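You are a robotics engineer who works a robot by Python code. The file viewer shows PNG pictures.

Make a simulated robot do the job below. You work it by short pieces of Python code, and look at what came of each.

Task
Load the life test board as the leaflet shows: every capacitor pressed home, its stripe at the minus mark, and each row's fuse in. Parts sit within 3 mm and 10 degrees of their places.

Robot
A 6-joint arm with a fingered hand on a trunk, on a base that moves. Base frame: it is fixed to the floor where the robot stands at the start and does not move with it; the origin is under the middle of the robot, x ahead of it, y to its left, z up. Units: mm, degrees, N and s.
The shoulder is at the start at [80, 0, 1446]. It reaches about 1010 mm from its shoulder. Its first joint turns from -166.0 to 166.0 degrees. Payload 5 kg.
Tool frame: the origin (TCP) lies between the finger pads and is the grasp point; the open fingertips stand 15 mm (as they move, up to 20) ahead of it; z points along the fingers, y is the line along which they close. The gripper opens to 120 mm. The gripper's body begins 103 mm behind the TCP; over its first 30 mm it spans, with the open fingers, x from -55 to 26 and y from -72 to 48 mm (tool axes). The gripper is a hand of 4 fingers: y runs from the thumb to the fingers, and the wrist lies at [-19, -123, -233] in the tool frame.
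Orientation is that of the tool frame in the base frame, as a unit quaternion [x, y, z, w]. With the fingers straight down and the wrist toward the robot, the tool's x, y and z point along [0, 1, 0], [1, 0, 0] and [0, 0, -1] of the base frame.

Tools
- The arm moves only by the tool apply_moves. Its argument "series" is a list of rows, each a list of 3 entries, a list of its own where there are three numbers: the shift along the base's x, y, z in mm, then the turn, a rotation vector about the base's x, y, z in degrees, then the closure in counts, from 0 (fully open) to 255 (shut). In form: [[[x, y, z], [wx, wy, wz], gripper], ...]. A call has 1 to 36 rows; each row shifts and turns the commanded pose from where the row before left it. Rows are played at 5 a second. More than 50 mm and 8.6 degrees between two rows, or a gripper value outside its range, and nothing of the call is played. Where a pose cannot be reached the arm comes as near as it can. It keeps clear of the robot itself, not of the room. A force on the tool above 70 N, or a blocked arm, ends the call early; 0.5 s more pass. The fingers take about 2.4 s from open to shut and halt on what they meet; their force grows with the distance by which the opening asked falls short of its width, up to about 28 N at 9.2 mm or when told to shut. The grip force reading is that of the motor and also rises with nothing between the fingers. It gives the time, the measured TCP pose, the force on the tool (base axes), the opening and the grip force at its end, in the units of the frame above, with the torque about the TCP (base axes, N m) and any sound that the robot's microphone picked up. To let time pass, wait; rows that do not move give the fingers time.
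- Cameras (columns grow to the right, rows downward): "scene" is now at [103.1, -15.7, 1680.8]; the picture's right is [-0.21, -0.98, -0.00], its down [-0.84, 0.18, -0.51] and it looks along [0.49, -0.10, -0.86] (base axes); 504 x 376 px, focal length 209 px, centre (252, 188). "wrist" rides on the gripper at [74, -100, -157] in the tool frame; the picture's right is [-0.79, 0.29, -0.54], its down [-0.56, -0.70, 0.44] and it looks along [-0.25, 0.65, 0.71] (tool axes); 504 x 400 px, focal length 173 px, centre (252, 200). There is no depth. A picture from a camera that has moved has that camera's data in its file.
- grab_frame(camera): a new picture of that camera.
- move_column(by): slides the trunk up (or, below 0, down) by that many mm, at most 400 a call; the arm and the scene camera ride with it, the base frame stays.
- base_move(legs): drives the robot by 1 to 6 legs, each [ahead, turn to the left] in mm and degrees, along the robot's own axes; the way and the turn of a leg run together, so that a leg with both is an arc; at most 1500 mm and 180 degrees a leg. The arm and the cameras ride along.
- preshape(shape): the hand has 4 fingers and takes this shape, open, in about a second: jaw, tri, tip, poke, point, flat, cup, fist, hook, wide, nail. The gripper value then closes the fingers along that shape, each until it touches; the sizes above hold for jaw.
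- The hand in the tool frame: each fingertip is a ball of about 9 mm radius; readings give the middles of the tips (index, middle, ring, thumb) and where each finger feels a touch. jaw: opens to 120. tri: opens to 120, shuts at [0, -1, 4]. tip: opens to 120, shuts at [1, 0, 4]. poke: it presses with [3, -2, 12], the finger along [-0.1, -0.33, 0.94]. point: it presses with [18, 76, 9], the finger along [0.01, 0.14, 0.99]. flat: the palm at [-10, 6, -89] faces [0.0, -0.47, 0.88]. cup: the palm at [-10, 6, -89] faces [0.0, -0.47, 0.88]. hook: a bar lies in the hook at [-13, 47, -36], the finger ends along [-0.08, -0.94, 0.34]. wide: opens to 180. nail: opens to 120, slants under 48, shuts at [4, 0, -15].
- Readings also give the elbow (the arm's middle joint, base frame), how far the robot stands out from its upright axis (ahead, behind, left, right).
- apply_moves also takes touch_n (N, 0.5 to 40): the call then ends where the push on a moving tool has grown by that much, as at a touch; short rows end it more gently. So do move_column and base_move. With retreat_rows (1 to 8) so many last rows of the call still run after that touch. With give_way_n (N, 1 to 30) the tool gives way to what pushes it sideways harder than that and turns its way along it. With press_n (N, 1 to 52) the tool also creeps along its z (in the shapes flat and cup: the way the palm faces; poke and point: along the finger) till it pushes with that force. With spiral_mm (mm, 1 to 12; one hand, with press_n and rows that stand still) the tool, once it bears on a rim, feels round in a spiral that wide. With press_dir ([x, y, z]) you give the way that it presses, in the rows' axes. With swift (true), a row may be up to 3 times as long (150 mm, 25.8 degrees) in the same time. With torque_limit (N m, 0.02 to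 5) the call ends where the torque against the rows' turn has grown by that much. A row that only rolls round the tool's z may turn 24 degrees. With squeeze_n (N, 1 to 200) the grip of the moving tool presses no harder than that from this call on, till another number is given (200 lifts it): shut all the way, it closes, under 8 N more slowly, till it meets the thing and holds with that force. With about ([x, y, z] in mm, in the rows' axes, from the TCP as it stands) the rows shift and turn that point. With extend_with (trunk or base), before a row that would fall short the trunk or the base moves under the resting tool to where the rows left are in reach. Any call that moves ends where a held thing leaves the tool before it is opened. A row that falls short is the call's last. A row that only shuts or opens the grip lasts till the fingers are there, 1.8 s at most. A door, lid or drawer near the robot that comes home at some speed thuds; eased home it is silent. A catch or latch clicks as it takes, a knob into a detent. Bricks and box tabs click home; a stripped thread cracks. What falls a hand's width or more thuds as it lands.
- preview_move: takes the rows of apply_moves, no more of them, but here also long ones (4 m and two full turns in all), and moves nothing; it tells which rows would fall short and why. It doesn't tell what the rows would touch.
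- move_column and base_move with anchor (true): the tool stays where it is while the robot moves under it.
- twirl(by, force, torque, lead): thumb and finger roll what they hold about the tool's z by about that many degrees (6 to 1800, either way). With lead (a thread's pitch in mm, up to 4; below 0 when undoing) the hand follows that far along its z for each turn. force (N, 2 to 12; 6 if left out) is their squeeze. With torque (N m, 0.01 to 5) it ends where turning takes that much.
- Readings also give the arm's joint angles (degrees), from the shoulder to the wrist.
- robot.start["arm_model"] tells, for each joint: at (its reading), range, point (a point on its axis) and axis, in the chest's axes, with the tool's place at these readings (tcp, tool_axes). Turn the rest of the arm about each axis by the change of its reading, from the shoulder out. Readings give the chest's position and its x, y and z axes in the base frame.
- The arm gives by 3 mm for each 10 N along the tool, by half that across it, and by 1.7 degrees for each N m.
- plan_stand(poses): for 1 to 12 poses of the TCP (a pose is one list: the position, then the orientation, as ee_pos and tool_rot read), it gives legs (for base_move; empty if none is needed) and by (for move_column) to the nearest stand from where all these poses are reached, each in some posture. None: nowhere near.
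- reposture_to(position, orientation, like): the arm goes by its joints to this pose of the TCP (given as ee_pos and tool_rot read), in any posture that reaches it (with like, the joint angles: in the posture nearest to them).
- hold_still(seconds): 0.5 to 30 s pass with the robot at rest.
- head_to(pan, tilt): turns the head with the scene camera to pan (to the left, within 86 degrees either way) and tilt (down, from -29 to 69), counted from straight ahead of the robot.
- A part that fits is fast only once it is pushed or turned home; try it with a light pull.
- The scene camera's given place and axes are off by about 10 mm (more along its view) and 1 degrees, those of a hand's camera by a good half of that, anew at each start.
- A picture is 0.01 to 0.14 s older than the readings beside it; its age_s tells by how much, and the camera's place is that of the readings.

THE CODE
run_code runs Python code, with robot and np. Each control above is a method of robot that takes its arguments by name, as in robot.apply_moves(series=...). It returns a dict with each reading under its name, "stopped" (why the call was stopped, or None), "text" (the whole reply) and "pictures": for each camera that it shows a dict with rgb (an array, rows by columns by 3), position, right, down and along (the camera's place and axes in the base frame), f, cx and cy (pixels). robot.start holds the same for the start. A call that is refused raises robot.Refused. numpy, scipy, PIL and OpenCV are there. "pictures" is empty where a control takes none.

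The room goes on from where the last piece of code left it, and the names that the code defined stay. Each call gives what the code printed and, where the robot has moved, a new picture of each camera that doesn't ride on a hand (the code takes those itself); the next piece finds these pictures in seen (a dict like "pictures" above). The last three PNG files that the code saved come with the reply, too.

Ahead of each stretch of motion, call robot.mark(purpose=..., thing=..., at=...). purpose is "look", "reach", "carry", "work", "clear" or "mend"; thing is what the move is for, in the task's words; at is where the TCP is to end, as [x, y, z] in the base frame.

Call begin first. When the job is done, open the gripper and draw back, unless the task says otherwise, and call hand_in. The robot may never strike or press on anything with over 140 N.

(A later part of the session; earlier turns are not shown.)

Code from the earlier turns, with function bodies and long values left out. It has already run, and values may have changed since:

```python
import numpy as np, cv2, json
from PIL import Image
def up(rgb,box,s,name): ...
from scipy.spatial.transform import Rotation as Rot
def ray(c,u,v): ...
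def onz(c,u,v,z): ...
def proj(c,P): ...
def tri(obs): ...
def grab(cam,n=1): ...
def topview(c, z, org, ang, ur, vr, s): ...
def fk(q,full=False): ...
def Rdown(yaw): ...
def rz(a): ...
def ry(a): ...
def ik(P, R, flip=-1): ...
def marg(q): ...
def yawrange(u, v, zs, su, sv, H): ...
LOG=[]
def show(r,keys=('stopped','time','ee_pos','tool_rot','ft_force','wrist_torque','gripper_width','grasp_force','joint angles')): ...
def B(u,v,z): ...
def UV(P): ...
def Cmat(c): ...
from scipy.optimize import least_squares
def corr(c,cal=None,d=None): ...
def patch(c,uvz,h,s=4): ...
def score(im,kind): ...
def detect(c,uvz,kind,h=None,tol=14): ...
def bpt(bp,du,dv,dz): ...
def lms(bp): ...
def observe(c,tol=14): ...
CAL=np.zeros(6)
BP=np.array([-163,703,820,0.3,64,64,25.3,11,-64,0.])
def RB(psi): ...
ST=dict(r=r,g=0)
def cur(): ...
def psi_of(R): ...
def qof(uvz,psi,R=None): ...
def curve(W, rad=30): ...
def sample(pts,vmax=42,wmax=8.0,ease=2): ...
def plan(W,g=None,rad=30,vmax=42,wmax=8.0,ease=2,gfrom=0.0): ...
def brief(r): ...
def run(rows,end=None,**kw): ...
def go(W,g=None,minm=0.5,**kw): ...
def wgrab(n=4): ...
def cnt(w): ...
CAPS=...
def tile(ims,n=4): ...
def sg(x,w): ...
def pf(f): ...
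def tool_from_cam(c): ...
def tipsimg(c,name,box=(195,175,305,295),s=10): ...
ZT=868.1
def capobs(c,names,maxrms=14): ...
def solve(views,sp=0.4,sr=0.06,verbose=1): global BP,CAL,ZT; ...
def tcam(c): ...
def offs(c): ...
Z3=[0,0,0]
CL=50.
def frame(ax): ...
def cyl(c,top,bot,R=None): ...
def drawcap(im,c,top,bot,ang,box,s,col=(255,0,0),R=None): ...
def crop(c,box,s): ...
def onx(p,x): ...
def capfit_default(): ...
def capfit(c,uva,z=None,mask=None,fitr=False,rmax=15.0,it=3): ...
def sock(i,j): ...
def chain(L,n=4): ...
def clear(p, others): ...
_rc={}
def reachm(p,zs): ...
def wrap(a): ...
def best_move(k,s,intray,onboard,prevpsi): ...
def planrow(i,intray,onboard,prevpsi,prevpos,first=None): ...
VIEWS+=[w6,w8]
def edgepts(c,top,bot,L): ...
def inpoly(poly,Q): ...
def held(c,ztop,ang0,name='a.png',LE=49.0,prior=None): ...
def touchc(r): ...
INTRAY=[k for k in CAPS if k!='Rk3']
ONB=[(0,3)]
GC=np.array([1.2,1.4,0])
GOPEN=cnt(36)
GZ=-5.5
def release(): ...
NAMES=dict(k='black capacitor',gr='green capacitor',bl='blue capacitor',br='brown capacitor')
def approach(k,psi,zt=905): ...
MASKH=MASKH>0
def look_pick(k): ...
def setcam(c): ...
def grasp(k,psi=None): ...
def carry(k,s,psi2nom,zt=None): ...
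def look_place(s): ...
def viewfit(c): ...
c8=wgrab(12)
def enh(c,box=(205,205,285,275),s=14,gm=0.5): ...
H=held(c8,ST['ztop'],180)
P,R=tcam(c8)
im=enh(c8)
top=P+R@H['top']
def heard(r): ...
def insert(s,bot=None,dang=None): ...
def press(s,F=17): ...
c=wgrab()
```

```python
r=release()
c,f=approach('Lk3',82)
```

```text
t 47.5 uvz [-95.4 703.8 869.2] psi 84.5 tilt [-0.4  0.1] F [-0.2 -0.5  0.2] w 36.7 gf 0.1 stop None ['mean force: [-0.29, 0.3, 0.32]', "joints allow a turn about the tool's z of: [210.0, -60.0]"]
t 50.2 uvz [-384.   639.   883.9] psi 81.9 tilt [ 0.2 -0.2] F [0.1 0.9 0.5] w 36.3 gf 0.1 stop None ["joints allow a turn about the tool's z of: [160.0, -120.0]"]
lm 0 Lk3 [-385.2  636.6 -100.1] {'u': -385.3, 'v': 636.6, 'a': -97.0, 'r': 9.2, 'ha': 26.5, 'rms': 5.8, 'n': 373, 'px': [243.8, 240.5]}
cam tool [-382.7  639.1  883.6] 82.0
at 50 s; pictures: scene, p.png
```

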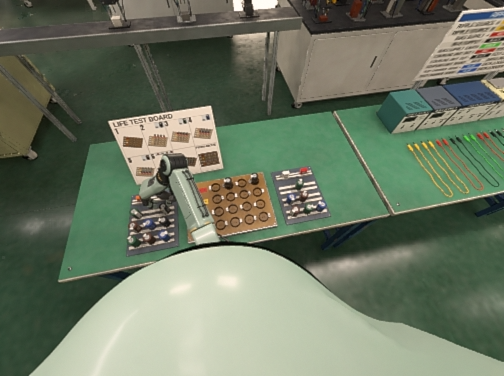

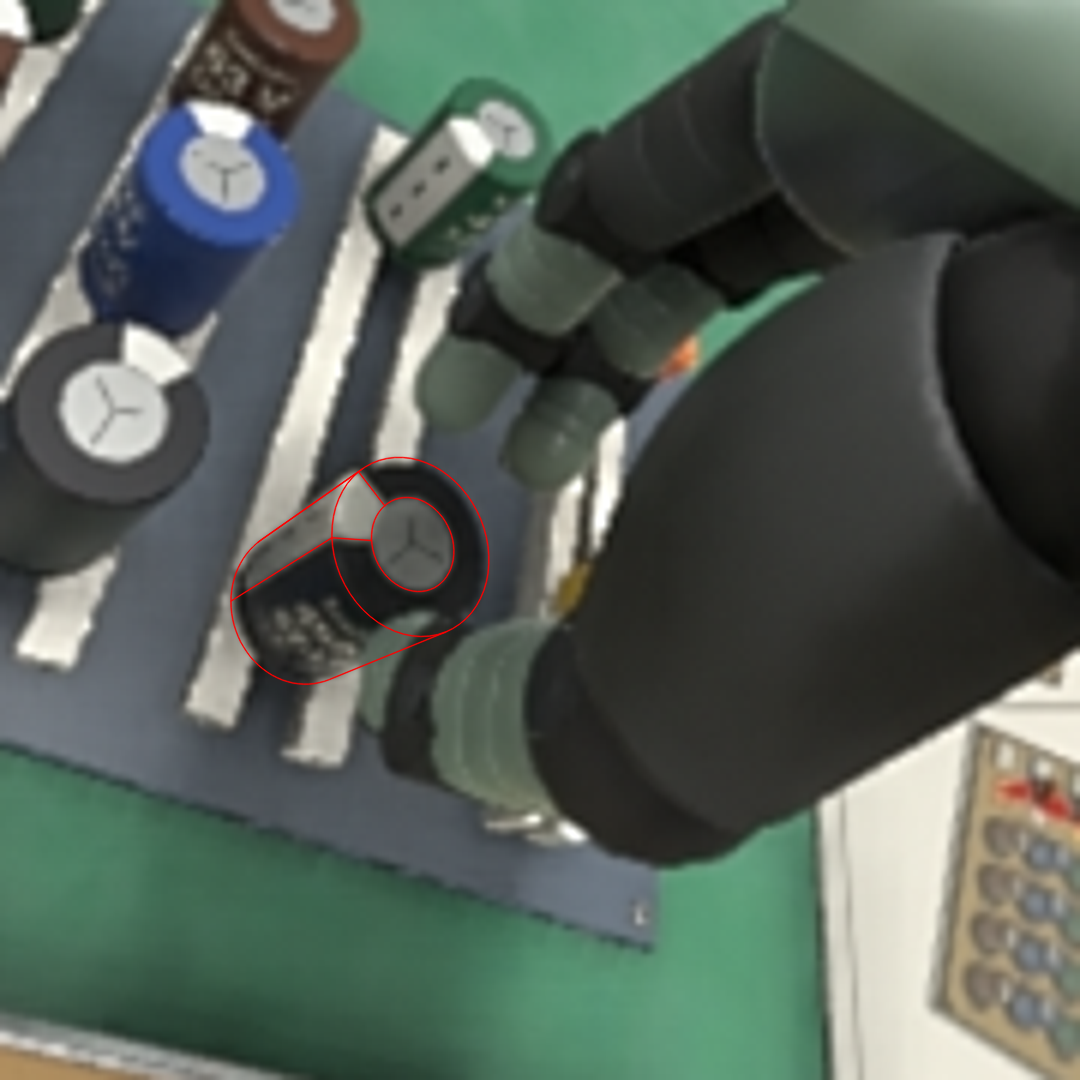

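```python
def look_place(s):
    c=wgrab(8); n=observe(c,4); tgt=(0 if s[0]%2 else 180)+BP[3]
    if n>=3: viewfit(c)
    H=held(c,ST['ztop'],tgt); print('lm',n,'d',c['d'].round(2),'sock',sock(*s).round(1),'touch',touchc(ST['r'])); ST['c']=c; ST['H']=H
    P,R=tcam(c); box=(205,205,285,275); im=enh(c,box,11); top=P+R@H['top']; im2=im.copy(); drawcap(im,corr(c),top,top+R@[0,0,49],H['ang'],box,11)
    Image.fromarray(np.hstack([im,im2])).save('a.png')
    return c,H
capobs(c,['Lk3','Lk2','Lbl2','Lgr3','Lbr2']); print(c['cang']); VIEWS.append(c)
if grasp('Lk3'):
    c,H=carry('Lk3',(0,0),0)
```

```text
{'Lk3': (np.float64(-96.93480534578055), 452), 'Lk2': (np.float64(170.20187723751081), 616), 'Lbl2': (np.float64(-159.12074056605422), 352), 'Lgr3': (np.float64(-40.09211517338747), 175), 'Lbr2': (np.float64(-101.00967675141976), 224)}
t 51.6 uvz [-385.8  636.8  861. ] psi 82.0 tilt [-0.2 -0.2] F [ 0.2 -0.3  0.1] w 36.3 gf 0.0 stop None ["joints allow a turn about the tool's z of: [180.0, -100.0]"]
t 52.5 uvz [-385.8  637.   861.1] psi 82.0 tilt [-0.2 -0.1] F [ 0.4  0.3 -0.6] w 29.6 gf 23.8 stop None ['mean force: [0.09, -0.04, 0.02]', 'touch: [[8.1, 14.8, 4.0], [-8.0, 16.9, 4.4], -, [-0.9, -16.8, 3.5]]', "joints allow a turn about the tool's z of: [180.0, -100.0]"]
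(array([-1.8,  0.6]), np.float64(4.0)) ztop -3.7634207387103515
rows 15 margin 20.9 psi2 -0.2
t 56.0 uvz [-157.9  701.3  894.4] psi -0.2 tilt [-0.1  0.4] F [ 0.6 -0.2 -1.1] w 25.5 gf 24.0 stop None ['touch: [[8.0, 15.8, 5.3], [-7.6, 16.7, 3.8], -, [-0.6, -16.3, 3.3]]', "joints allow a turn about the tool's z of: [100.0, -130.0]"]
{'top': [-0.8, 1.3, -3.8], 'bot': [-1.5, 1.5, 46.2], 'ang': -178.0, 'rel': -177.7, 'topw': [-155.0, 701.9, 897.4], 'botw': [-154.4, 702.4, 847.4], 'rms': 7.4, 'sd': [0.3, 0.3]}
lm 9 d [ 0.54 -1.09  0.06 -0.04 -0.06  0.02] sock [-157.4  703.   825. ] touch (array([-0.7,  0.9]), np.float64(4.1))
at 56 s; pictures: scene, a.png
```

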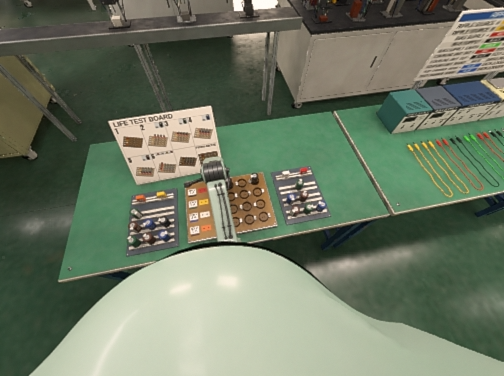

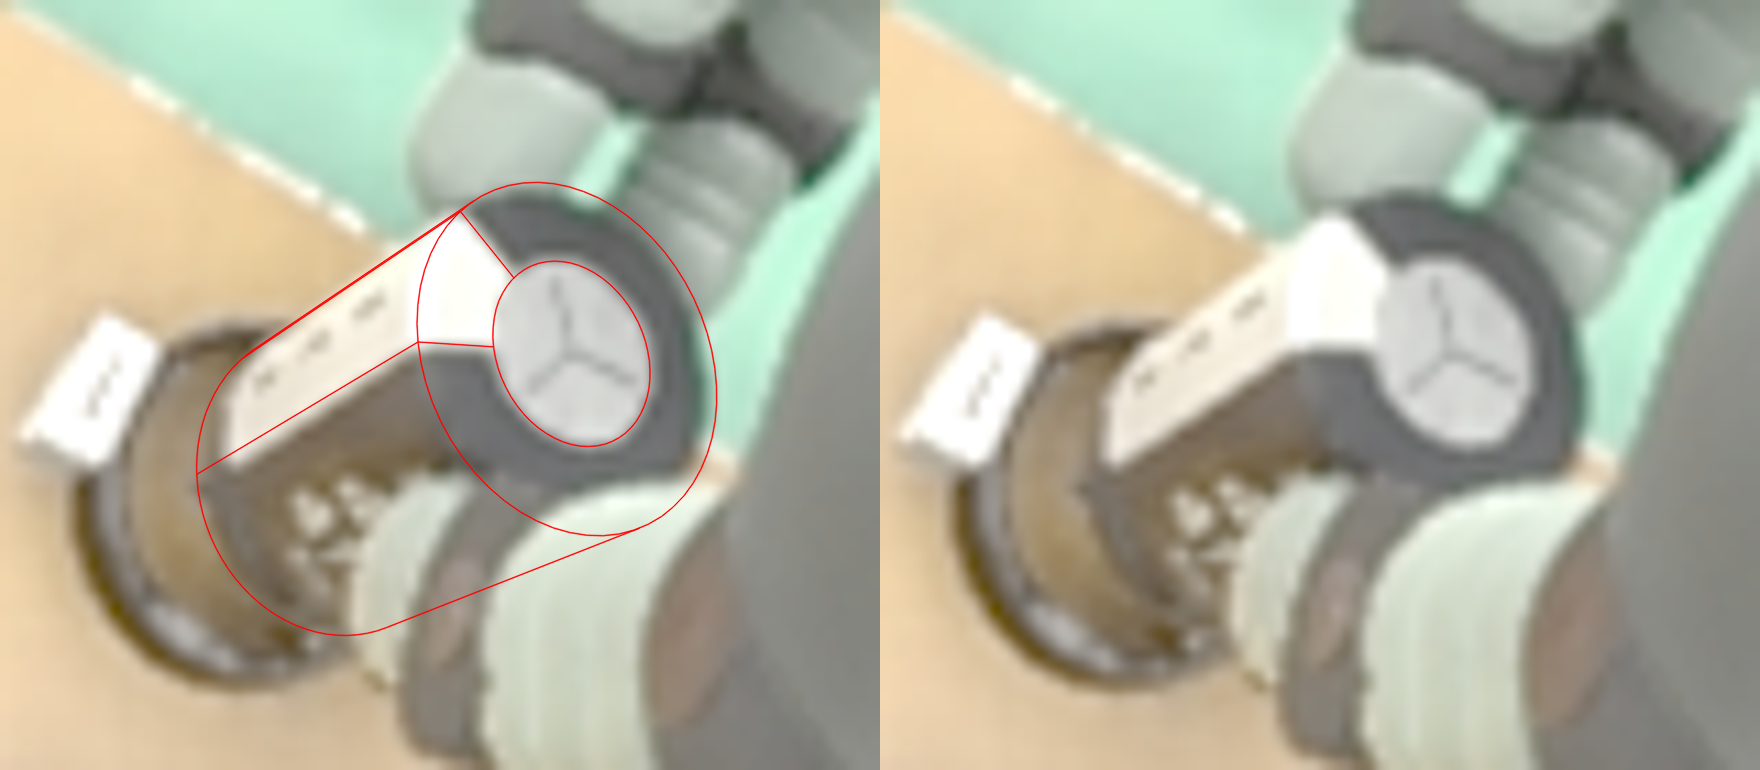

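```python
GZ=-6.5
def seated(s):
    c=wgrab(); n=observe(c,4)
    if n>=3: viewfit(c)
    q=sock(*s); tgt=(0 if s[0]%2 else 180)+BP[3]; f=capfit(corr(c),[*q[:2],tgt],z=BP[2]+50,mask=MASKH)
    e=np.array([f['u']-q[0],f['v']-q[1],wrap(f['a']-tgt)]); print('seated error',e.round(1),'rms',round(f['rms'],1)); return e
def place(s,**kw):
    if not insert(s,**kw): return False
    if not press(s): return False
    e=seated(s); return np.hypot(*e[:2])<2.5 and abs(e[2])<6
VIEWS.append(c)
if place((0,0),bot=[-1.1,1.3]):
    release(); c,f=approach('Lk2',24)
```

```text
shift [ -2.8   1.2 -22.4] turn -2.8
t 57.5 uvz [-160.8  702.   878.1] psi -2.8 tilt [-0.  -0.3] F [0.1 0.9 1.8] w 25.4 gf 24.1 stop None ['touch: [[7.6, 15.7, 5.3], [-7.5, 16.8, 3.6], -, [-1.0, -16.0, 3.0]]', "joints allow a turn about the tool's z of: [110.0, -180.0]"]
foot above board 6.1
t 59.8 uvz [-160.1  701.8  870.7] psi -2.9 tilt [0.1 0.5] F [0.8 0.6 4.9] w 25.9 gf 23.5 stop stopped in row 9: the force on the tool changed by as much as was asked; the commanded pose now lies on the row's line, as far along as the tool got ['touch: [[8.1, 16.0, 5.0], [-9.0, 15.3, 3.8], -, [-0.5, -16.2, 2.9]]', "joints allow a turn about the tool's z of: [110.0, -170.0]", 'heard: snap', "stopped in row 9: the force on the tool changed by as much as was asked; the commanded pose now lies on the row's line, as far along as the tool got"]
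foot above board -1.3 ['heard: snap']
seated error [-0.4 -0.4 -1.8] rms 6.1
t 61.7 uvz [-160.2  701.6  870.5] psi -3.0 tilt [0.  0.3] F [ 0.  -0.1 -0.2] w 37.5 gf 0.1 stop None ['mean force: [0.36, -0.21, 0.74]', "joints allow a turn about the tool's z of: [110.0, -160.0]"]
t 64.2 uvz [-387.5  577.7  884. ] psi 24.0 tilt [ 0.3 -0.4] F [-1.   0.4  0.5] w 37.5 gf 0.1 stop None ["joints allow a turn about the tool's z of: [90.0, -110.0]"]
lm 5 Lk2 [-386.   574.1  170. ] {'u': -387.4, 'v': 574.2, 'a': 168.8, 'r': 9.2, 'ha': 26.5, 'rms': 7.8, 'n': 327, 'px': [243.7, 243.6]}
cam tool [-386.4  576.4  883.1] 24.1
at 64 s; pictures: scene, p.png
```

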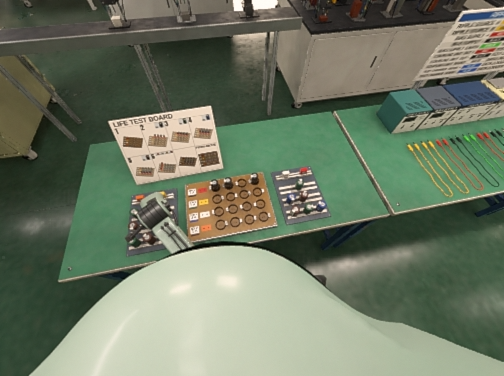

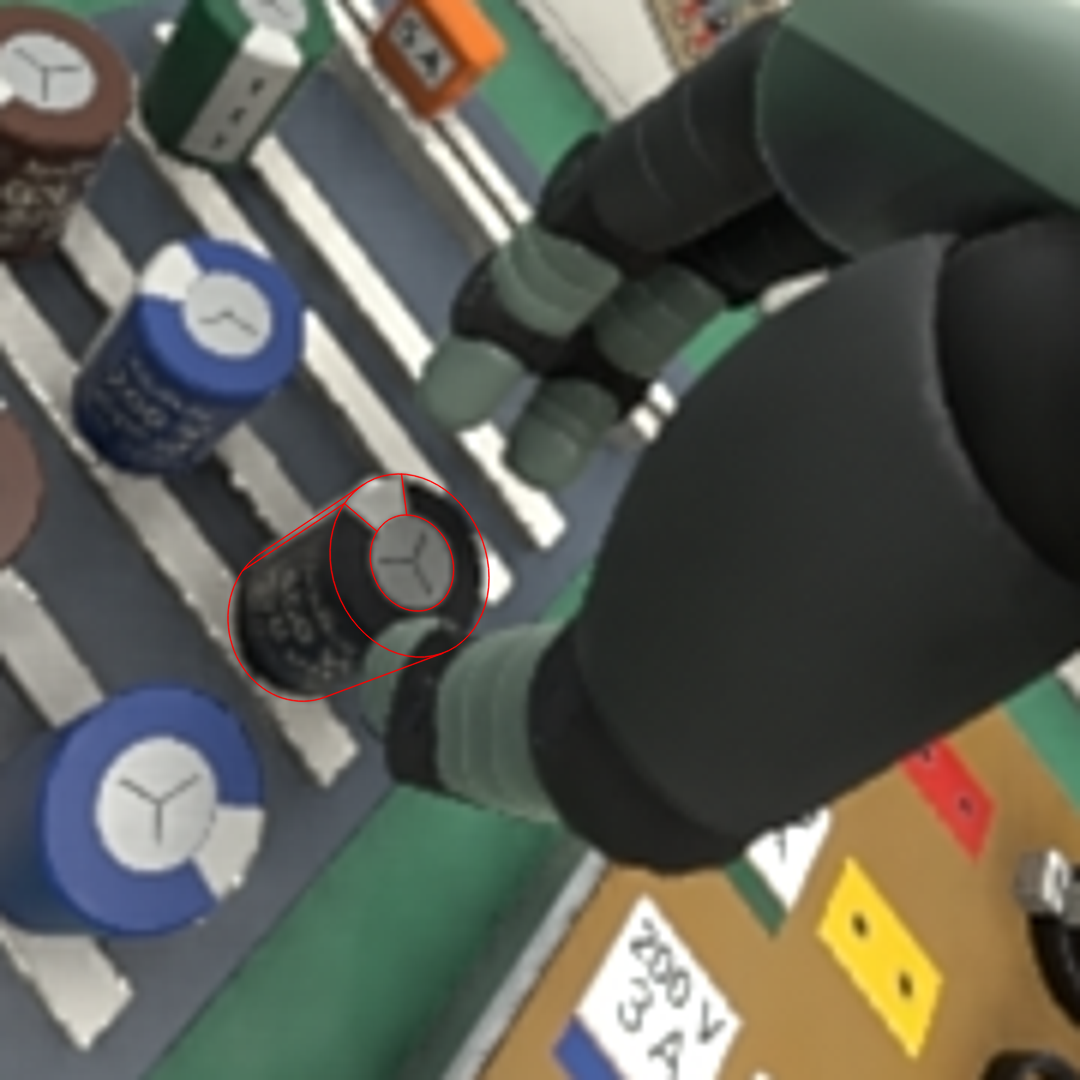

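```python
capobs(c,['Lk2','Lbl2','Lbr2','Lbl1','Lbr1','Lgr1']); print(c['cang']); c['obs']={k:v for k,v in c['obs'].items() if k[0]=='f' and k[1]>0}; VIEWS.append(c); cLk2=c
if grasp('Lk2'):
    c,H=carry('Lk2',(0,2),34)
```

```text
{'Lbl2': (np.float64(-160.01903662818683), 452), 'Lbr2': (np.float64(-100.31549533831297), 432), 'Lbr1': (np.float64(132.64234892272822), 913), 'Lgr1': (np.float64(123.80566003066826), 871)}
t 65.7 uvz [-383.1  570.3  860.5] psi 24.0 tilt [-0.1  0.2] F [ 0.1 -0.6  1.1] w 38.7 gf 0.0 stop None ["joints allow a turn about the tool's z of: [90.0, -120.0]"]
t 66.8 uvz [-383.1  570.3  860.5] psi 24.0 tilt [-0.1  0.2] F [-0.3 -0.8  1.3] w 30.5 gf 12.0 stop None ['mean force: [-0.06, 0.01, 0.45]', 'touch: [[7.9, 13.7, 3.2], [-7.4, 13.7, 4.9], -, [-0.2, -18.3, 2.6]]', "joints allow a turn about the tool's z of: [90.0, -120.0]"]
(array([ 0.3, -1.5]), np.float64(3.6)) ztop -4.908911543227305
rows 14 margin 24.6 psi2 36.0
t 70.1 uvz [-29.4 698.9 893.2] psi 36.1 tilt [-0.3  0.2] F [ 0.1 -0.8 -0.9] w 24.5 gf 23.8 stop None ['touch: [[10.9, 14.6, 4.2], [-9.9, 14.4, 3.9], -, [-0.1, -18.8, 3.0]]', "joints allow a turn about the tool's z of: [150.0, -120.0]"]
{'top': [1.3, -0.3, -4.9], 'bot': [-0.0, -2.1, 45.1], 'ang': 179.7, 'rel': 143.6, 'topw': [-29.7, 697.6, 897.1], 'botw': [-27.7, 697.1, 847.1], 'rms': 7.7, 'sd': [0.3, 0.4]}
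lm 12 d [-0.71 -0.58  0.5  -0.03  0.03 -0.07] sock [-33.6 701.5 825. ] touch (array([ 0.6, -0.2]), np.float64(3.7))
at 70 s; pictures: scene, a.png
```

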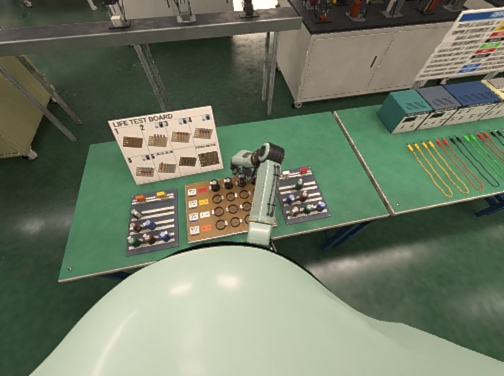

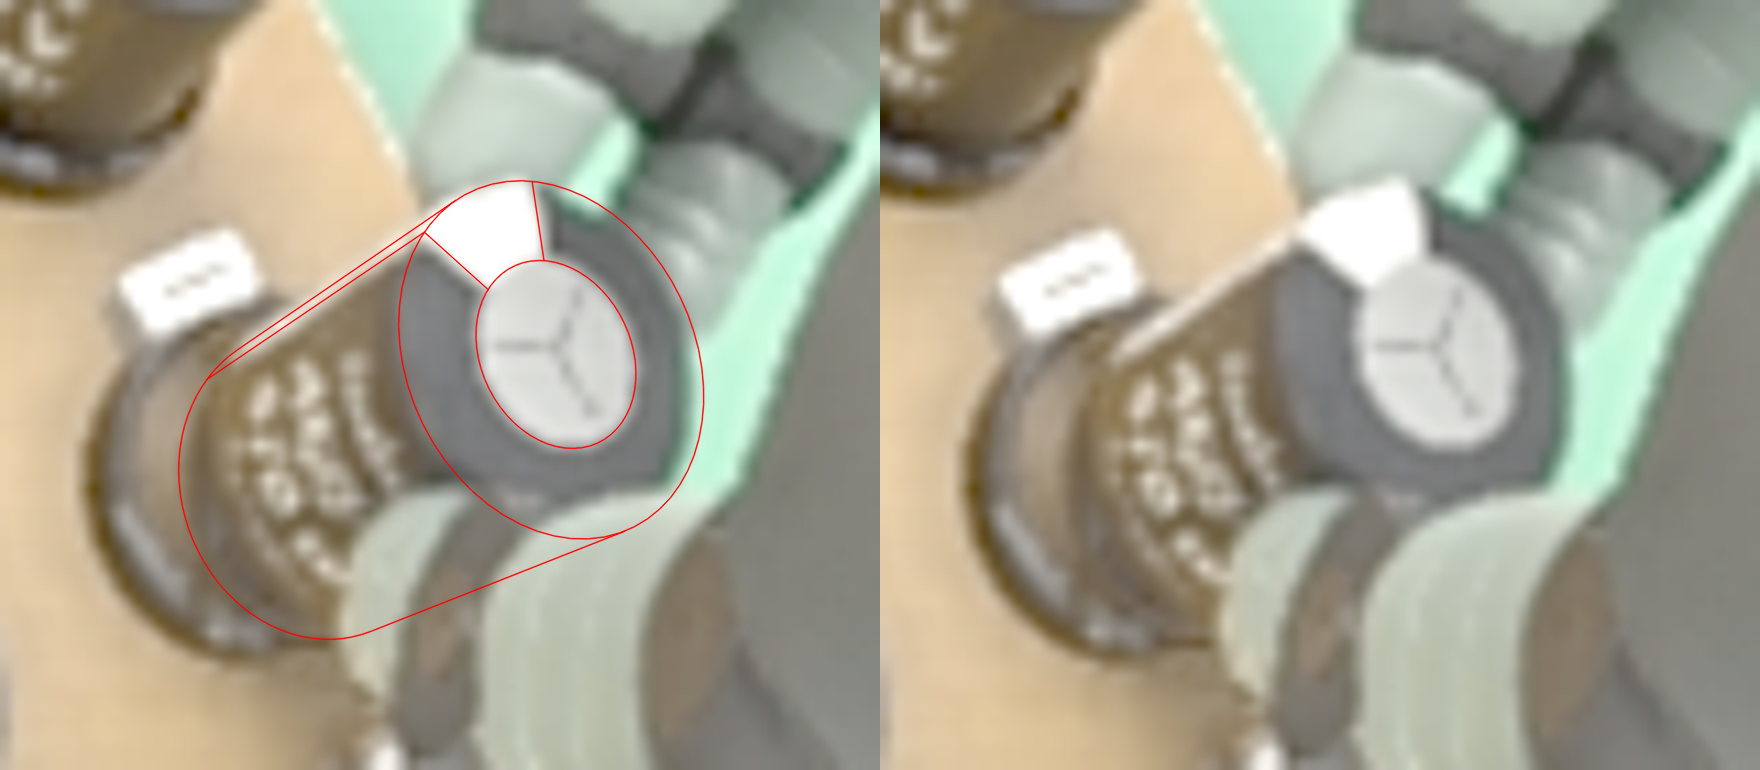

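```python
TR=dict(acc=np.zeros(3),hist=[])
TR['acc']=np.array(ST['r']['ee_pos'])+B(0.9,-0.5,0)
def run(rows,end=None,**kw):
    r=robot.apply_moves(series=rows,**kw); ST['r']=r; ST['g']=rows[-1][2]; LOG.append({k:v for k,v in r.items() if k!='pictures'})
    ST['cmd']=end if (end is not None and not r['stopped']) else None
    n=len(rows)
    if r['stopped']:
        import re; m=re.search(r'row (\d+)',r['stopped']); n=int(m.group(1)) if m else n
    TR['acc']=TR['acc']+np.sum([x[0] for x in rows[:n]],0)
    if r['stopped']: TR['acc'][2]=r['ee_pos'][2]
    e=UV(np.array(r['ee_pos'])-TR['acc']); TR['hist'].append(e); TR['e']=e
    P=np.array(r['ee_pos']);R=Rot.from_quat(r['tool_rot']).as_matrix()
    print('t',r['time'],'uvz',UV(P).round(1),'err',e.round(1),'psi',round(psi_of(R),1),'tilt',UV(R[:,2]*57.3)[:2].round(1),'F',UV(np.array(r['ft_force'])).round(1),'w',r['gripper_width'],'gf',r['grasp_force'],(r['stopped'] or '')[:60],heard(r))
    return r
VIEWS.append(c)
ok=place((0,2),bot=[0.7,-0.8]); print(ok)
```

```text
shift [ -4.7   3.9 -22.1] turn -0.4
t 71.8 uvz [-33.9 702.9 877.1] err [-0.7  0.7 -0.5] psi 35.4 tilt [ 0.2 -0.1] F [-1.3  1.   1.3] w 24.6 gf 23.9  []
foot above board 6.0
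t 74.1 uvz [-33.  703.  870.5] err [0.2 0.7 0. ] psi 35.2 tilt [0.2 0.5] F [-0.5  1.   4.6] w 24.5 gf 23.7 stopped in row 9: the force on the tool changed by as much a ['heard: snap']
foot above board -0.6 ['heard: snap']
seated error [ 0.  -0.3 -1.4] rms 7.2
True
at 74 s; pictures: scene
```

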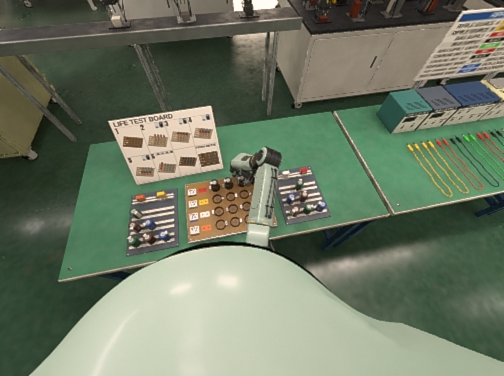

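```python
for cc_ in VIEWS:
    for k,(a,n) in cc_.get('cang',{}).items():
        if k[0]=='L' and n>170: CAPS[k][2]=float(a)
solve(VIEWS,verbose=2); print({k:np.round(CAPS[k],1).tolist() for k in INTRAY})
DH=0
def qof(uvz,psi,R=None):
    r=ST['r'];A=np.array(r['chest axes']).T;c=np.array(r['chest position'])+[0,0,DH]
    return ik(A.T@(B(*uvz)-c),A.T@(RB(psi) if R is None else R))
def planall(rows=(1,2,3)):
    it=list(INTRAY); ob=list(ONB);pp=psi_of(cur()[1]);pos=UV(cur()[0]); out=[]
    for i in rows:
        b=planrow(i,it,ob,pp,pos); print(' row',i,round(b[0]))
        for m in b[1]: print('  ',tuple(x if isinstance(x,(str,tuple)) else float(x) for x in m[1:])); it.remove(m[1]); ob.append(m[2]); pp=m[4]; pos=sock(*m[2]); out.append(m[1:])
    return out
PL={}
for DH in (0,60,100):
    _rc.clear(); print('DH',DH); PL[DH]=planall()
DH=0;_rc.clear()
```

```text
BP [-158.24  703.2   824.06   -0.68   62.08   62.01   24.56   11.16  -62.08   -0.01] sd [0.35 0.37 1.22 0.05] ZT 864.0
CAL [-0.43 -1.16  9.02 -0.18  0.06  0.73] sd [0.65 0.58 0.92 0.06 0.05 0.05]
22 0.21 [-0.03 -0.06  0.14  0.02 -0.03  0.02]
20 0.08 [ 0.15  0.11 -0.01  0.02 -0.02  0.04]
20 0.1 [ 0.26 -0.34 -0.33 -0.07 -0.03 -0.02]
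24 0.24 [-0.54 -0.31 -0.05  0.01  0.09  0.02]
9 0.07 [-0.13  0.58  0.04  0.04  0.01 -0.01]
2 0.1 [ 0.31 -0.01  0.34  0.   -0.04  0.01]
11 0.09 [ 0.61  0.16 -0.51 -0.01 -0.02  0.  ]
14 0.11 [-0.61  0.96 -0.29  0.04  0.05 -0.01]
5 0.03 [-0.04  0.18  0.15  0.02 -0.    0.01]
9 0.08 [ 0.72 -0.24 -0.04 -0.01 -0.06  0.02]
6 0.04 [-0.1  -0.47  0.24 -0.06  0.   -0.03]
12 0.06 [-0.57 -0.24  0.25 -0.02  0.04 -0.05]
{'Rgr3': [223.9, 629.7, 62.5], 'Rbl2': [163.3, 568.7, -82.8], 'Rbr2': [222.9, 567.8, 64.2], 'Rbr1': [162.7, 506.9, -158.4], 'Rgr1': [222.3, 506.2, -1.7], 'Rbl1': [282.5, 505.3, 134.8], 'Lgr3': [-505.6, 638.2, -40.1], 'Lbr2': [-505.9, 576.2, -100.3], 'Lbl2': [-446.4, 575.5, -160.0], 'Lgr1': [-506.8, 514.7, 123.8], 'Lbr1': [-447.0, 513.9, 132.6], 'Lbl1': [-387.4, 512.1, 20.4]}
DH 0
 row 1 393
   ('Lgr3', (1, 0), 36.0, 75.0, 12.1, 20.0, 38.9, 7.8)
   ('Lgr1', (1, 1), 58.0, -66.0, 6.6, 6.4, 33.3, 10.8)
   ('Rgr3', (1, 3), -32.0, -95.0, 8.3, 20.0, 37.3, 4.5)
   ('Rgr1', (1, 2), -44.0, -43.0, 4.5, 4.1, 30.8, 26.0)
 row 2 1165
   ('Rbl2', (2, 1), 24.0, -74.0, 6.4, 20.0, 15.2, 4.0)
   ('Lbl2', (2, 0), -26.0, -47.0, 5.5, 4.5, 13.5, 14.7)
   ('Lbl1', (2, 3), 114.0, -87.0, -4.7, 20.0, 2.8, 6.8)
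   ('Rbl1', (2, 2), -90.0, -46.0, 20.0, 4.9, 25.2, 22.7)
 row 3 396
   ('Rbr2', (3, 3), -26.0, -91.0, 20.0, 20.0, 33.4, 3.9)
   ('Rbr1', (3, 2), -106.0, 52.0, 20.0, 9.7, 8.1, 4.4)
   ('Lbr1', (3, 1), 88.0, -45.0, 20.0, 4.9, 19.7, 15.0)
   ('Lbr2', (3, 0), -46.0, 54.0, 20.0, 10.4, 4.5, 13.4)
DH 60
 row 1 393
   ('Lgr3', (1, 0), 36.0, 75.0, 12.1, 20.0, 48.4, 15.3)
   ('Lgr1', (1, 1), 58.0, -66.0, 6.6, 6.4, 43.0, 18.6)
   ('Rgr3', (1, 3), -48.0, -111.0, 16.7, 20.0, 46.1, 4.1)
   ('Rgr1', (1, 2), -44.0, -43.0, 4.5, 4.1, 38.5, 35.4)
 row 2 580
   ('Rbl1', (2, 3), 2.0, 46.0, 20.0, 6.4, 28.6, 15.5)
   ('Rbl2', (2, 2), 52.0, -46.0, 9.4, 4.9, 10.2, 30.6)
   ('Lbl1', (2, 0), 130.0, -71.0, 1.5, 20.0, 2.9, 8.7)
   ('Lbl2', (2, 1), -26.0, -47.0, 5.5, 4.5, 21.2, 28.5)
 row 3 384
   ('Lbr2', (3, 0), -48.0, 52.0, 20.0, 9.7, 11.0, 23.4)
   ('Lbr1', (3, 1), 66.0, -67.0, 20.0, 6.0, 38.0, 14.4)
   ('Rbr2', (3, 3), -38.0, -103.0, 20.0, 20.0, 44.8, 4.8)
   ('Rbr1', (3, 2), -112.0, 46.0, 20.0, 4.8, 12.5, 15.8)
DH 100
 row 1 375
   ('Rgr1', (1, 1), 44.0, 45.0, 4.2, 5.5, 14.0, 31.9)
   ('Lgr3', (1, 0), 24.0, 63.0, 6.3, 6.1, 53.4, 26.4)
   ('Lgr1', (1, 2), 58.0, -66.0, 6.6, 6.4, 49.5, 28.5)
   ('Rgr3', (1, 3), -60.0, -123.0, 20.0, 9.1, 49.5, 4.4)
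 row 2 382
   ('Rbl1', (2, 2), -124.0, -80.0, 20.0, 20.0, 21.3, 19.1)
   ('Lbl1', (2, 0), -60.0, 99.0, 7.9, 20.0, 4.4, 6.1)
   ('Rbl2', (2, 3), 52.0, -46.0, 9.4, 5.9, 15.5, 37.6)
   ('Lbl2', (2, 1), -26.0, -47.0, 5.5, 4.5, 26.5, 34.5)
 row 3 379
   ('Lbr2', (3, 0), -48.0, 52.0, 20.0, 9.7, 16.5, 29.1)
   ('Lbr1', (3, 1), 66.0, -67.0, 20.0, 6.0, 44.3, 19.9)
   ('Rbr2', (3, 3), -48.0, -113.0, 20.0, 20.0, 51.1, 4.5)
   ('Rbr1', (3, 2), -112.0, 46.0, 20.0, 4.8, 17.7, 21.2)
at 74 s; pictures: none, as the robot has not moved
```

```python
def sample(pts,vmax=42,wmax=8.0,ease=2,eout=None):
    eout=(ease*2 if eout is None else eout)
    d=np.diff(pts,axis=0); m=np.maximum(np.linalg.norm(d[:,:3],axis=1)/vmax,np.abs(d[:,3])/wmax)+1e-9
    s=np.concatenate([[0],np.cumsum(m)]); n=1
    while True:
        k=np.arange(n); w=np.minimum(1,np.minimum((k+1)/(ease+1),((n-k)/(eout+1))**1.3))
        if w.sum()>=s[-1]: break
        n+=1
    t=np.cumsum(w)/w.sum()*s[-1]
    return np.array([np.interp(t,s,pts[:,j]) for j in range(4)]).T
ES=np.array([0,0.5,0])
def setcam(c):
    P,R=tcam(c); e=(TR['e']-ES)*0.6; ST['cmd']=(P-B(e[0],e[1],0),R)
def golong(W,g=None,**kw):
    rows,end,S,m=plan(W,g,**kw); print('rows',len(rows),'margin',round(m,1)); assert m>0.5
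    if len(rows)>36:
        h=len(rows)//2; r=run(rows[:h]); assert not r['stopped']; rows=rows[h:]
    r=run(rows,end); assert not r['stopped']; return r
def approach(k,psi,zt=905,lift=True):
    ST['thing']=NAMES[k[1:-1]]; P,R=cur(); ST['cmd']=(TR['acc']+B(*ES),R); p=UV(ST['cmd'][0]); p0=psi_of(R)
    T=np.array([*CAPS[k][:2],ZT+22])-UV(RB(psi)@GC)
    robot.mark(purpose='reach',thing=ST['thing'],at=B(T[0],T[1],ZT+GZ).round().tolist())
    W=([[p[0],p[1],zt+8,p0]] if lift else [])+[[T[0],T[1],zt,psi],[*T,psi]]
    r=golong(W,GOPEN,rad=18,wmax=8.4)
    return look_pick(k)
r=release()
p=UV(cur()[0]); robot.mark(purpose='clear',thing='black capacitor',at=B(p[0],p[1],p[2]+100).round().tolist())
r=robot.move_column(by=100); ST['r']=r; brief(r); TR['acc']=TR['acc']+[0,0,100]; print(UV(np.array(r['ee_pos'])-TR['acc']),r['chest position'])
TR['acc']=np.array(r['ee_pos'])-B(*ES)
c,f=approach('Rgr1',44,lift=False)
```

```text
t 76.0 uvz [-33.1 703.3 868.9] err [ 0.1  1.  -1.6] psi 35.4 tilt [0.3 0.4] F [-0.4 -0.3  0.1] w 37.8 gf 0.0  []
t 77.8 uvz [-33.9 703.4 968.5] psi 35.4 tilt [0.3 0.4] F [-0.7  0.1 -0.6] w 37.7 gf 0.1 stop None []
[-0.76152897  1.16114883 -2.        ] [113.0, 94.4, 1545.1]
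rows 12 margin 18.4
t 80.6 uvz [224.1 507.2 885.7] err [-0.   1.6 -0.3] psi 43.7 tilt [0.  0.1] F [ 0.1 -0.2 -0.2] w 37.7 gf 0.1  []
lm 13 Rgr1 [222.3 506.2  -1.7] {'u': 223.2, 'v': 505.7, 'a': -5.6, 'r': 9.2, 'ha': 26.5, 'rms': 9.0, 'n': 347, 'px': [243.1, 241.8]}
cam tool [226.  506.2 885.1] 43.6
at 81 s; pictures: scene, p.png
```

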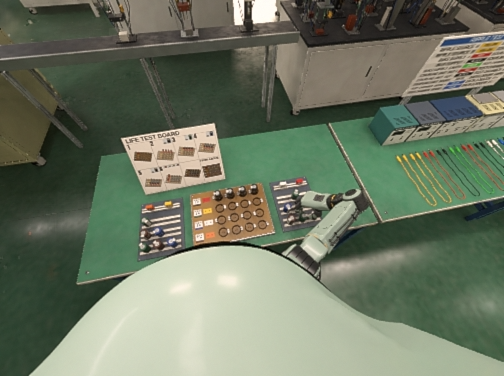

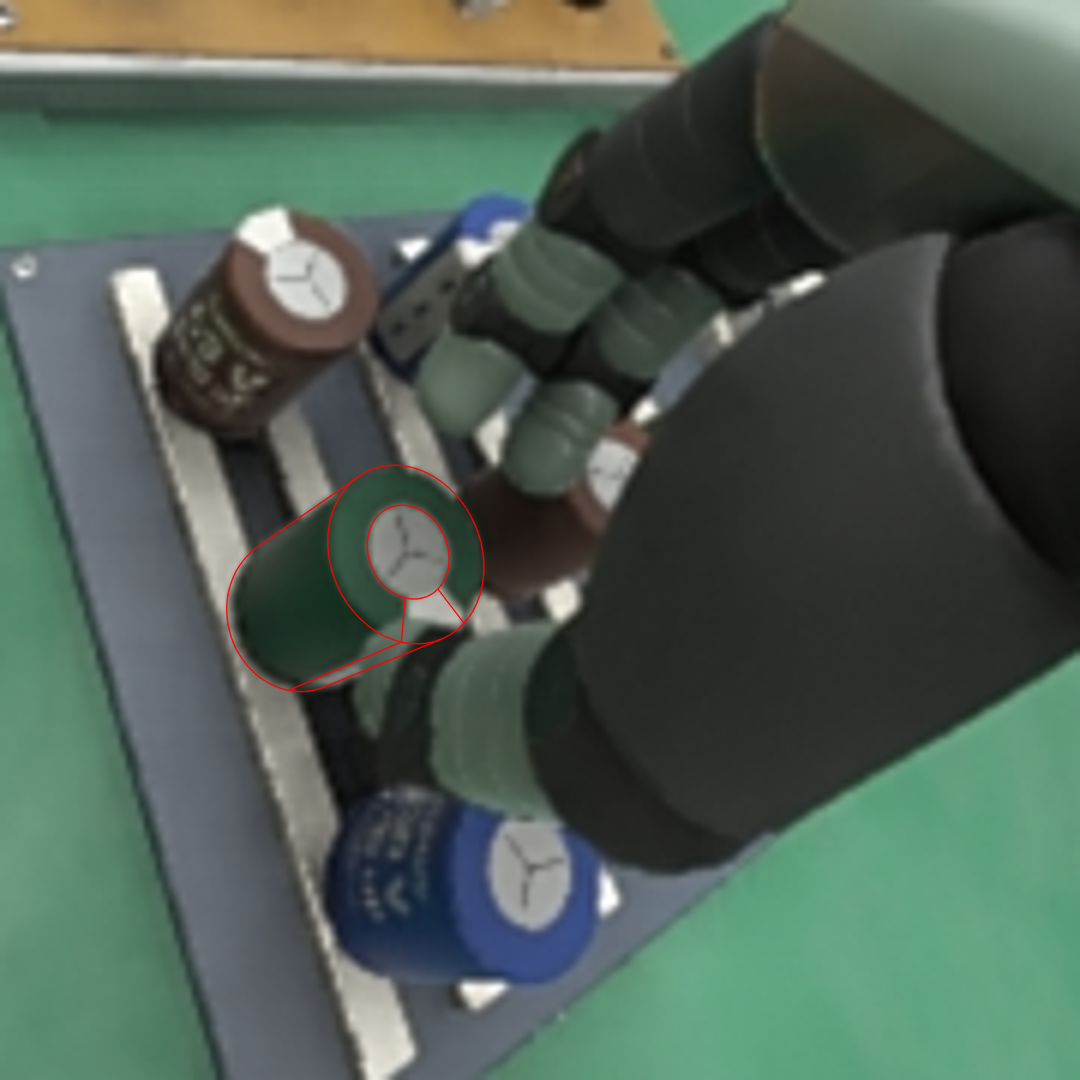

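```python
def carry(k,s,psi2nom,zt=None):
    q=sock(*s); p=UV(ST['cmd'][0]); psi1=psi_of(ST['cmd'][1]); tgt=(0 if s[0]%2 else 180)+BP[3]
    psi2=psi2nom+wrap(psi1+tgt-ST['ang']-psi2nom); zb=ST['ztop']+CL
    T=np.array([q[0],q[1],BP[2]+23+zb])-UV(RB(psi2)@np.array([1,1,0])); zt=zt or BP[2]+50+17+zb
    robot.mark(purpose='carry',thing=ST['thing'],at=B(T[0],T[1],BP[2]+zb).round().tolist())
    r=golong([[p[0],p[1],zt,psi1],[T[0],T[1],zt,psi2],[*T,psi2]],rad=18,wmax=8.4); INTRAY.remove(k)
    return look_place(s)
ST['f']['a']=-3.
if grasp('Rgr1'):
    c,H=carry('Rgr1',(1,1),45)
```

```text
t 82.2 uvz [225.2 507.6 859.3] err [2.  2.1 0.8] psi 43.7 tilt [ 0.1 -0. ] F [ 0.2 -0.4 -0.3] w 37.7 gf 0.0  []
t 83.5 uvz [224.8 507.5 859.1] err [1.6 2.  0.6] psi 43.7 tilt [ 0.1 -0. ] F [-0.3  0.6 -0.2] w 24.2 gf 23.6  []
(array([3.1, 0.7]), np.float64(4.5)) ztop -5.351421564985344
rows 15 margin 14.2
t 86.9 uvz [-95.7 642.1 893.4] err [1.6 1.7 0.7] psi 46.0 tilt [-0.2 -0.1] F [-0.2  0.4 -1.2] w 24.0 gf 23.7  []
{'top': [2.6, 1.8, -5.3], 'bot': [-0.2, 0.8, 44.7], 'ang': 1.1, 'rel': -44.9, 'topw': [-98.6, 640.7, 899.0], 'botw': [-96.1, 641.9, 849.0], 'rms': 7.8, 'sd': [0.4, 0.4]}
lm 14 d [ 1.    0.46 -0.37  0.04 -0.06  0.02] sock [-96.9 640.5 824.1] touch (array([3.1, 1.3]), np.float64(4.7))
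at 87 s; pictures: scene, a.png
```

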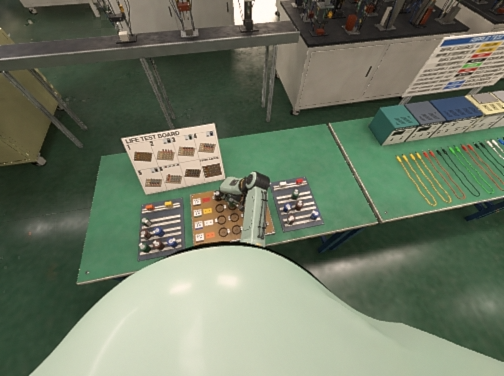

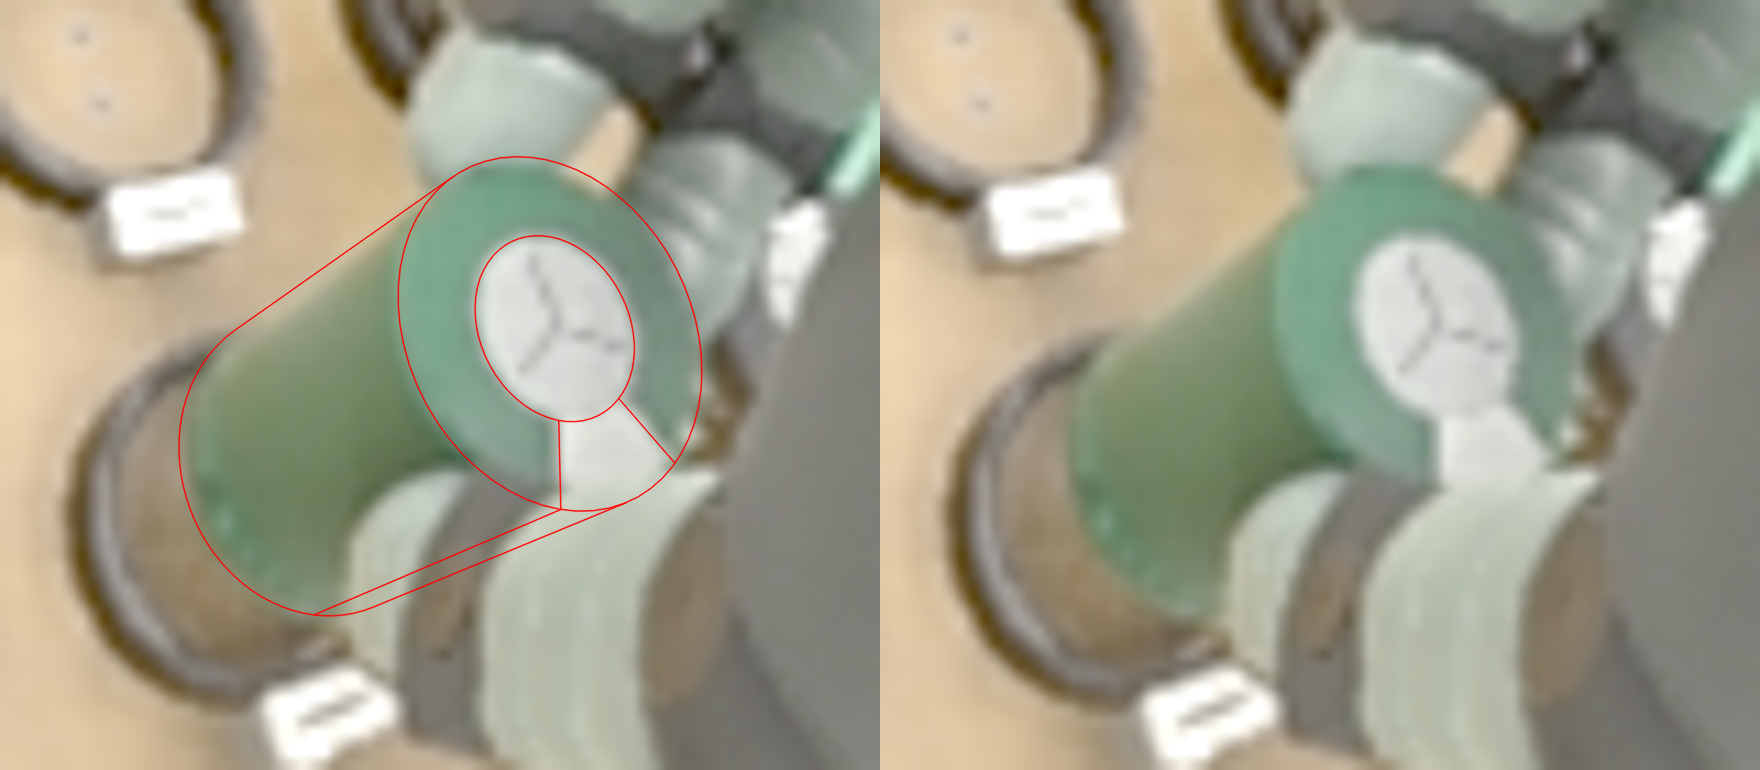

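```python
ES=np.array([1.3,1.6,0.3])
if place((1,1),bot=[0.8,1.0]):
    release(); c,f=approach('Lgr3',24)
```

```text
shift [  0.1  -0.9 -24.9] turn -1.8
t 89.1 uvz [-96.1 639.3 877. ] err [ 1.2 -0.3  0. ] psi 44.6 tilt [0.2 0.2] F [-0.5  1.4 -0.1] w 22.9 gf 24.1 stopped in row 7: the force on the tool changed by as much a []
foot above board 8.5
at 89 s; pictures: scene
```

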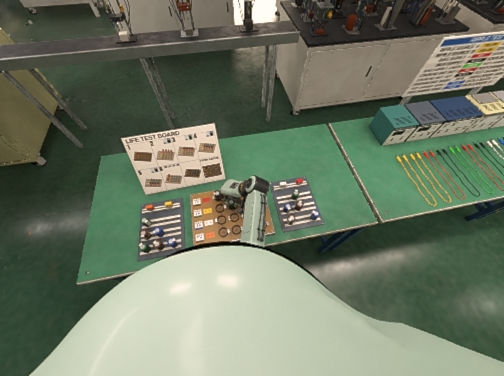

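```python
c,H=look_place((1,1)); print(ST['r']['text'])
P,R=tcam(c); box=(205,205,285,275); im=enh(c,box,14); q=sock(1,1); drawcap(im,corr(c),B(q[0],q[1],H['topw'][2]),B(q[0],q[1],H['topw'][2]-49),H['ang'],box,14); Image.fromarray(im).save('b.png')
```

```text
{'top': [2.8, 1.6, -5.4], 'bot': [5.2, 0.3, 44.6], 'ang': 0.7, 'rel': -43.8, 'topw': [-98.7, 639.0, 881.5], 'botw': [-99.4, 636.6, 831.5], 'rms': 8.6, 'sd': [0.3, 0.2]}
lm 13 d [ 0.11  0.24 -0.87  0.02 -0.02  0.02] sock [-96.9 640.5 824.1] touch (array([2.2, 0.7]), np.float64(5.3))
time: 89.1
ee_pos: [637.7, -106.2, 877.0]
tool_rot: [0.526, 0.851, -0.001, 0.002]
ft_force: [1.5, 0.0, -0.1]
wrist_torque: [-0.03, -0.05, 0.02]
gripper_width: 22.9
grasp_force: 24.1
shape: tri
fingertips: [[12.4, 22.4, 4.5], [-12.3, 20.3, 4.5], [-33.5, -5.6, -78.1], [-0.2, -22.9, 3.5]]
touch: [[8.7, 16.7, 5.4], [-7.6, 14.9, 6.4], -, [0.8, -16.5, 4.0]]
joint angles: [17.8, 6.8, 0.0, 83.6, 33.6, -73.7, -67.0]
elbow: [259.8, 21.7, 1145.6]
joints allow a turn about the tool's z of: [210.0, -120.0]
trunk travel left (down, up): [-824.0, 16.0]
robot x, y, heading: [112.4, 92.2, -17.6]
stands out: [631.0, 296.0, 338.0, 338.0]
chest position: [113.2, 94.5, 1545.1]
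chest axes: [[0.9524, -0.3047, -0.0002], [0.3047, 0.9524, 0.0], [0.0002, 0.0, 1.0]]
head pan, tilt: [-11.9, 59.6]
stopped in row 7: the force on the tool changed by as much as was asked; the commanded pose now lies on the row's line, as far along as the tool got
at 89 s; pictures: a.png, b.png
```

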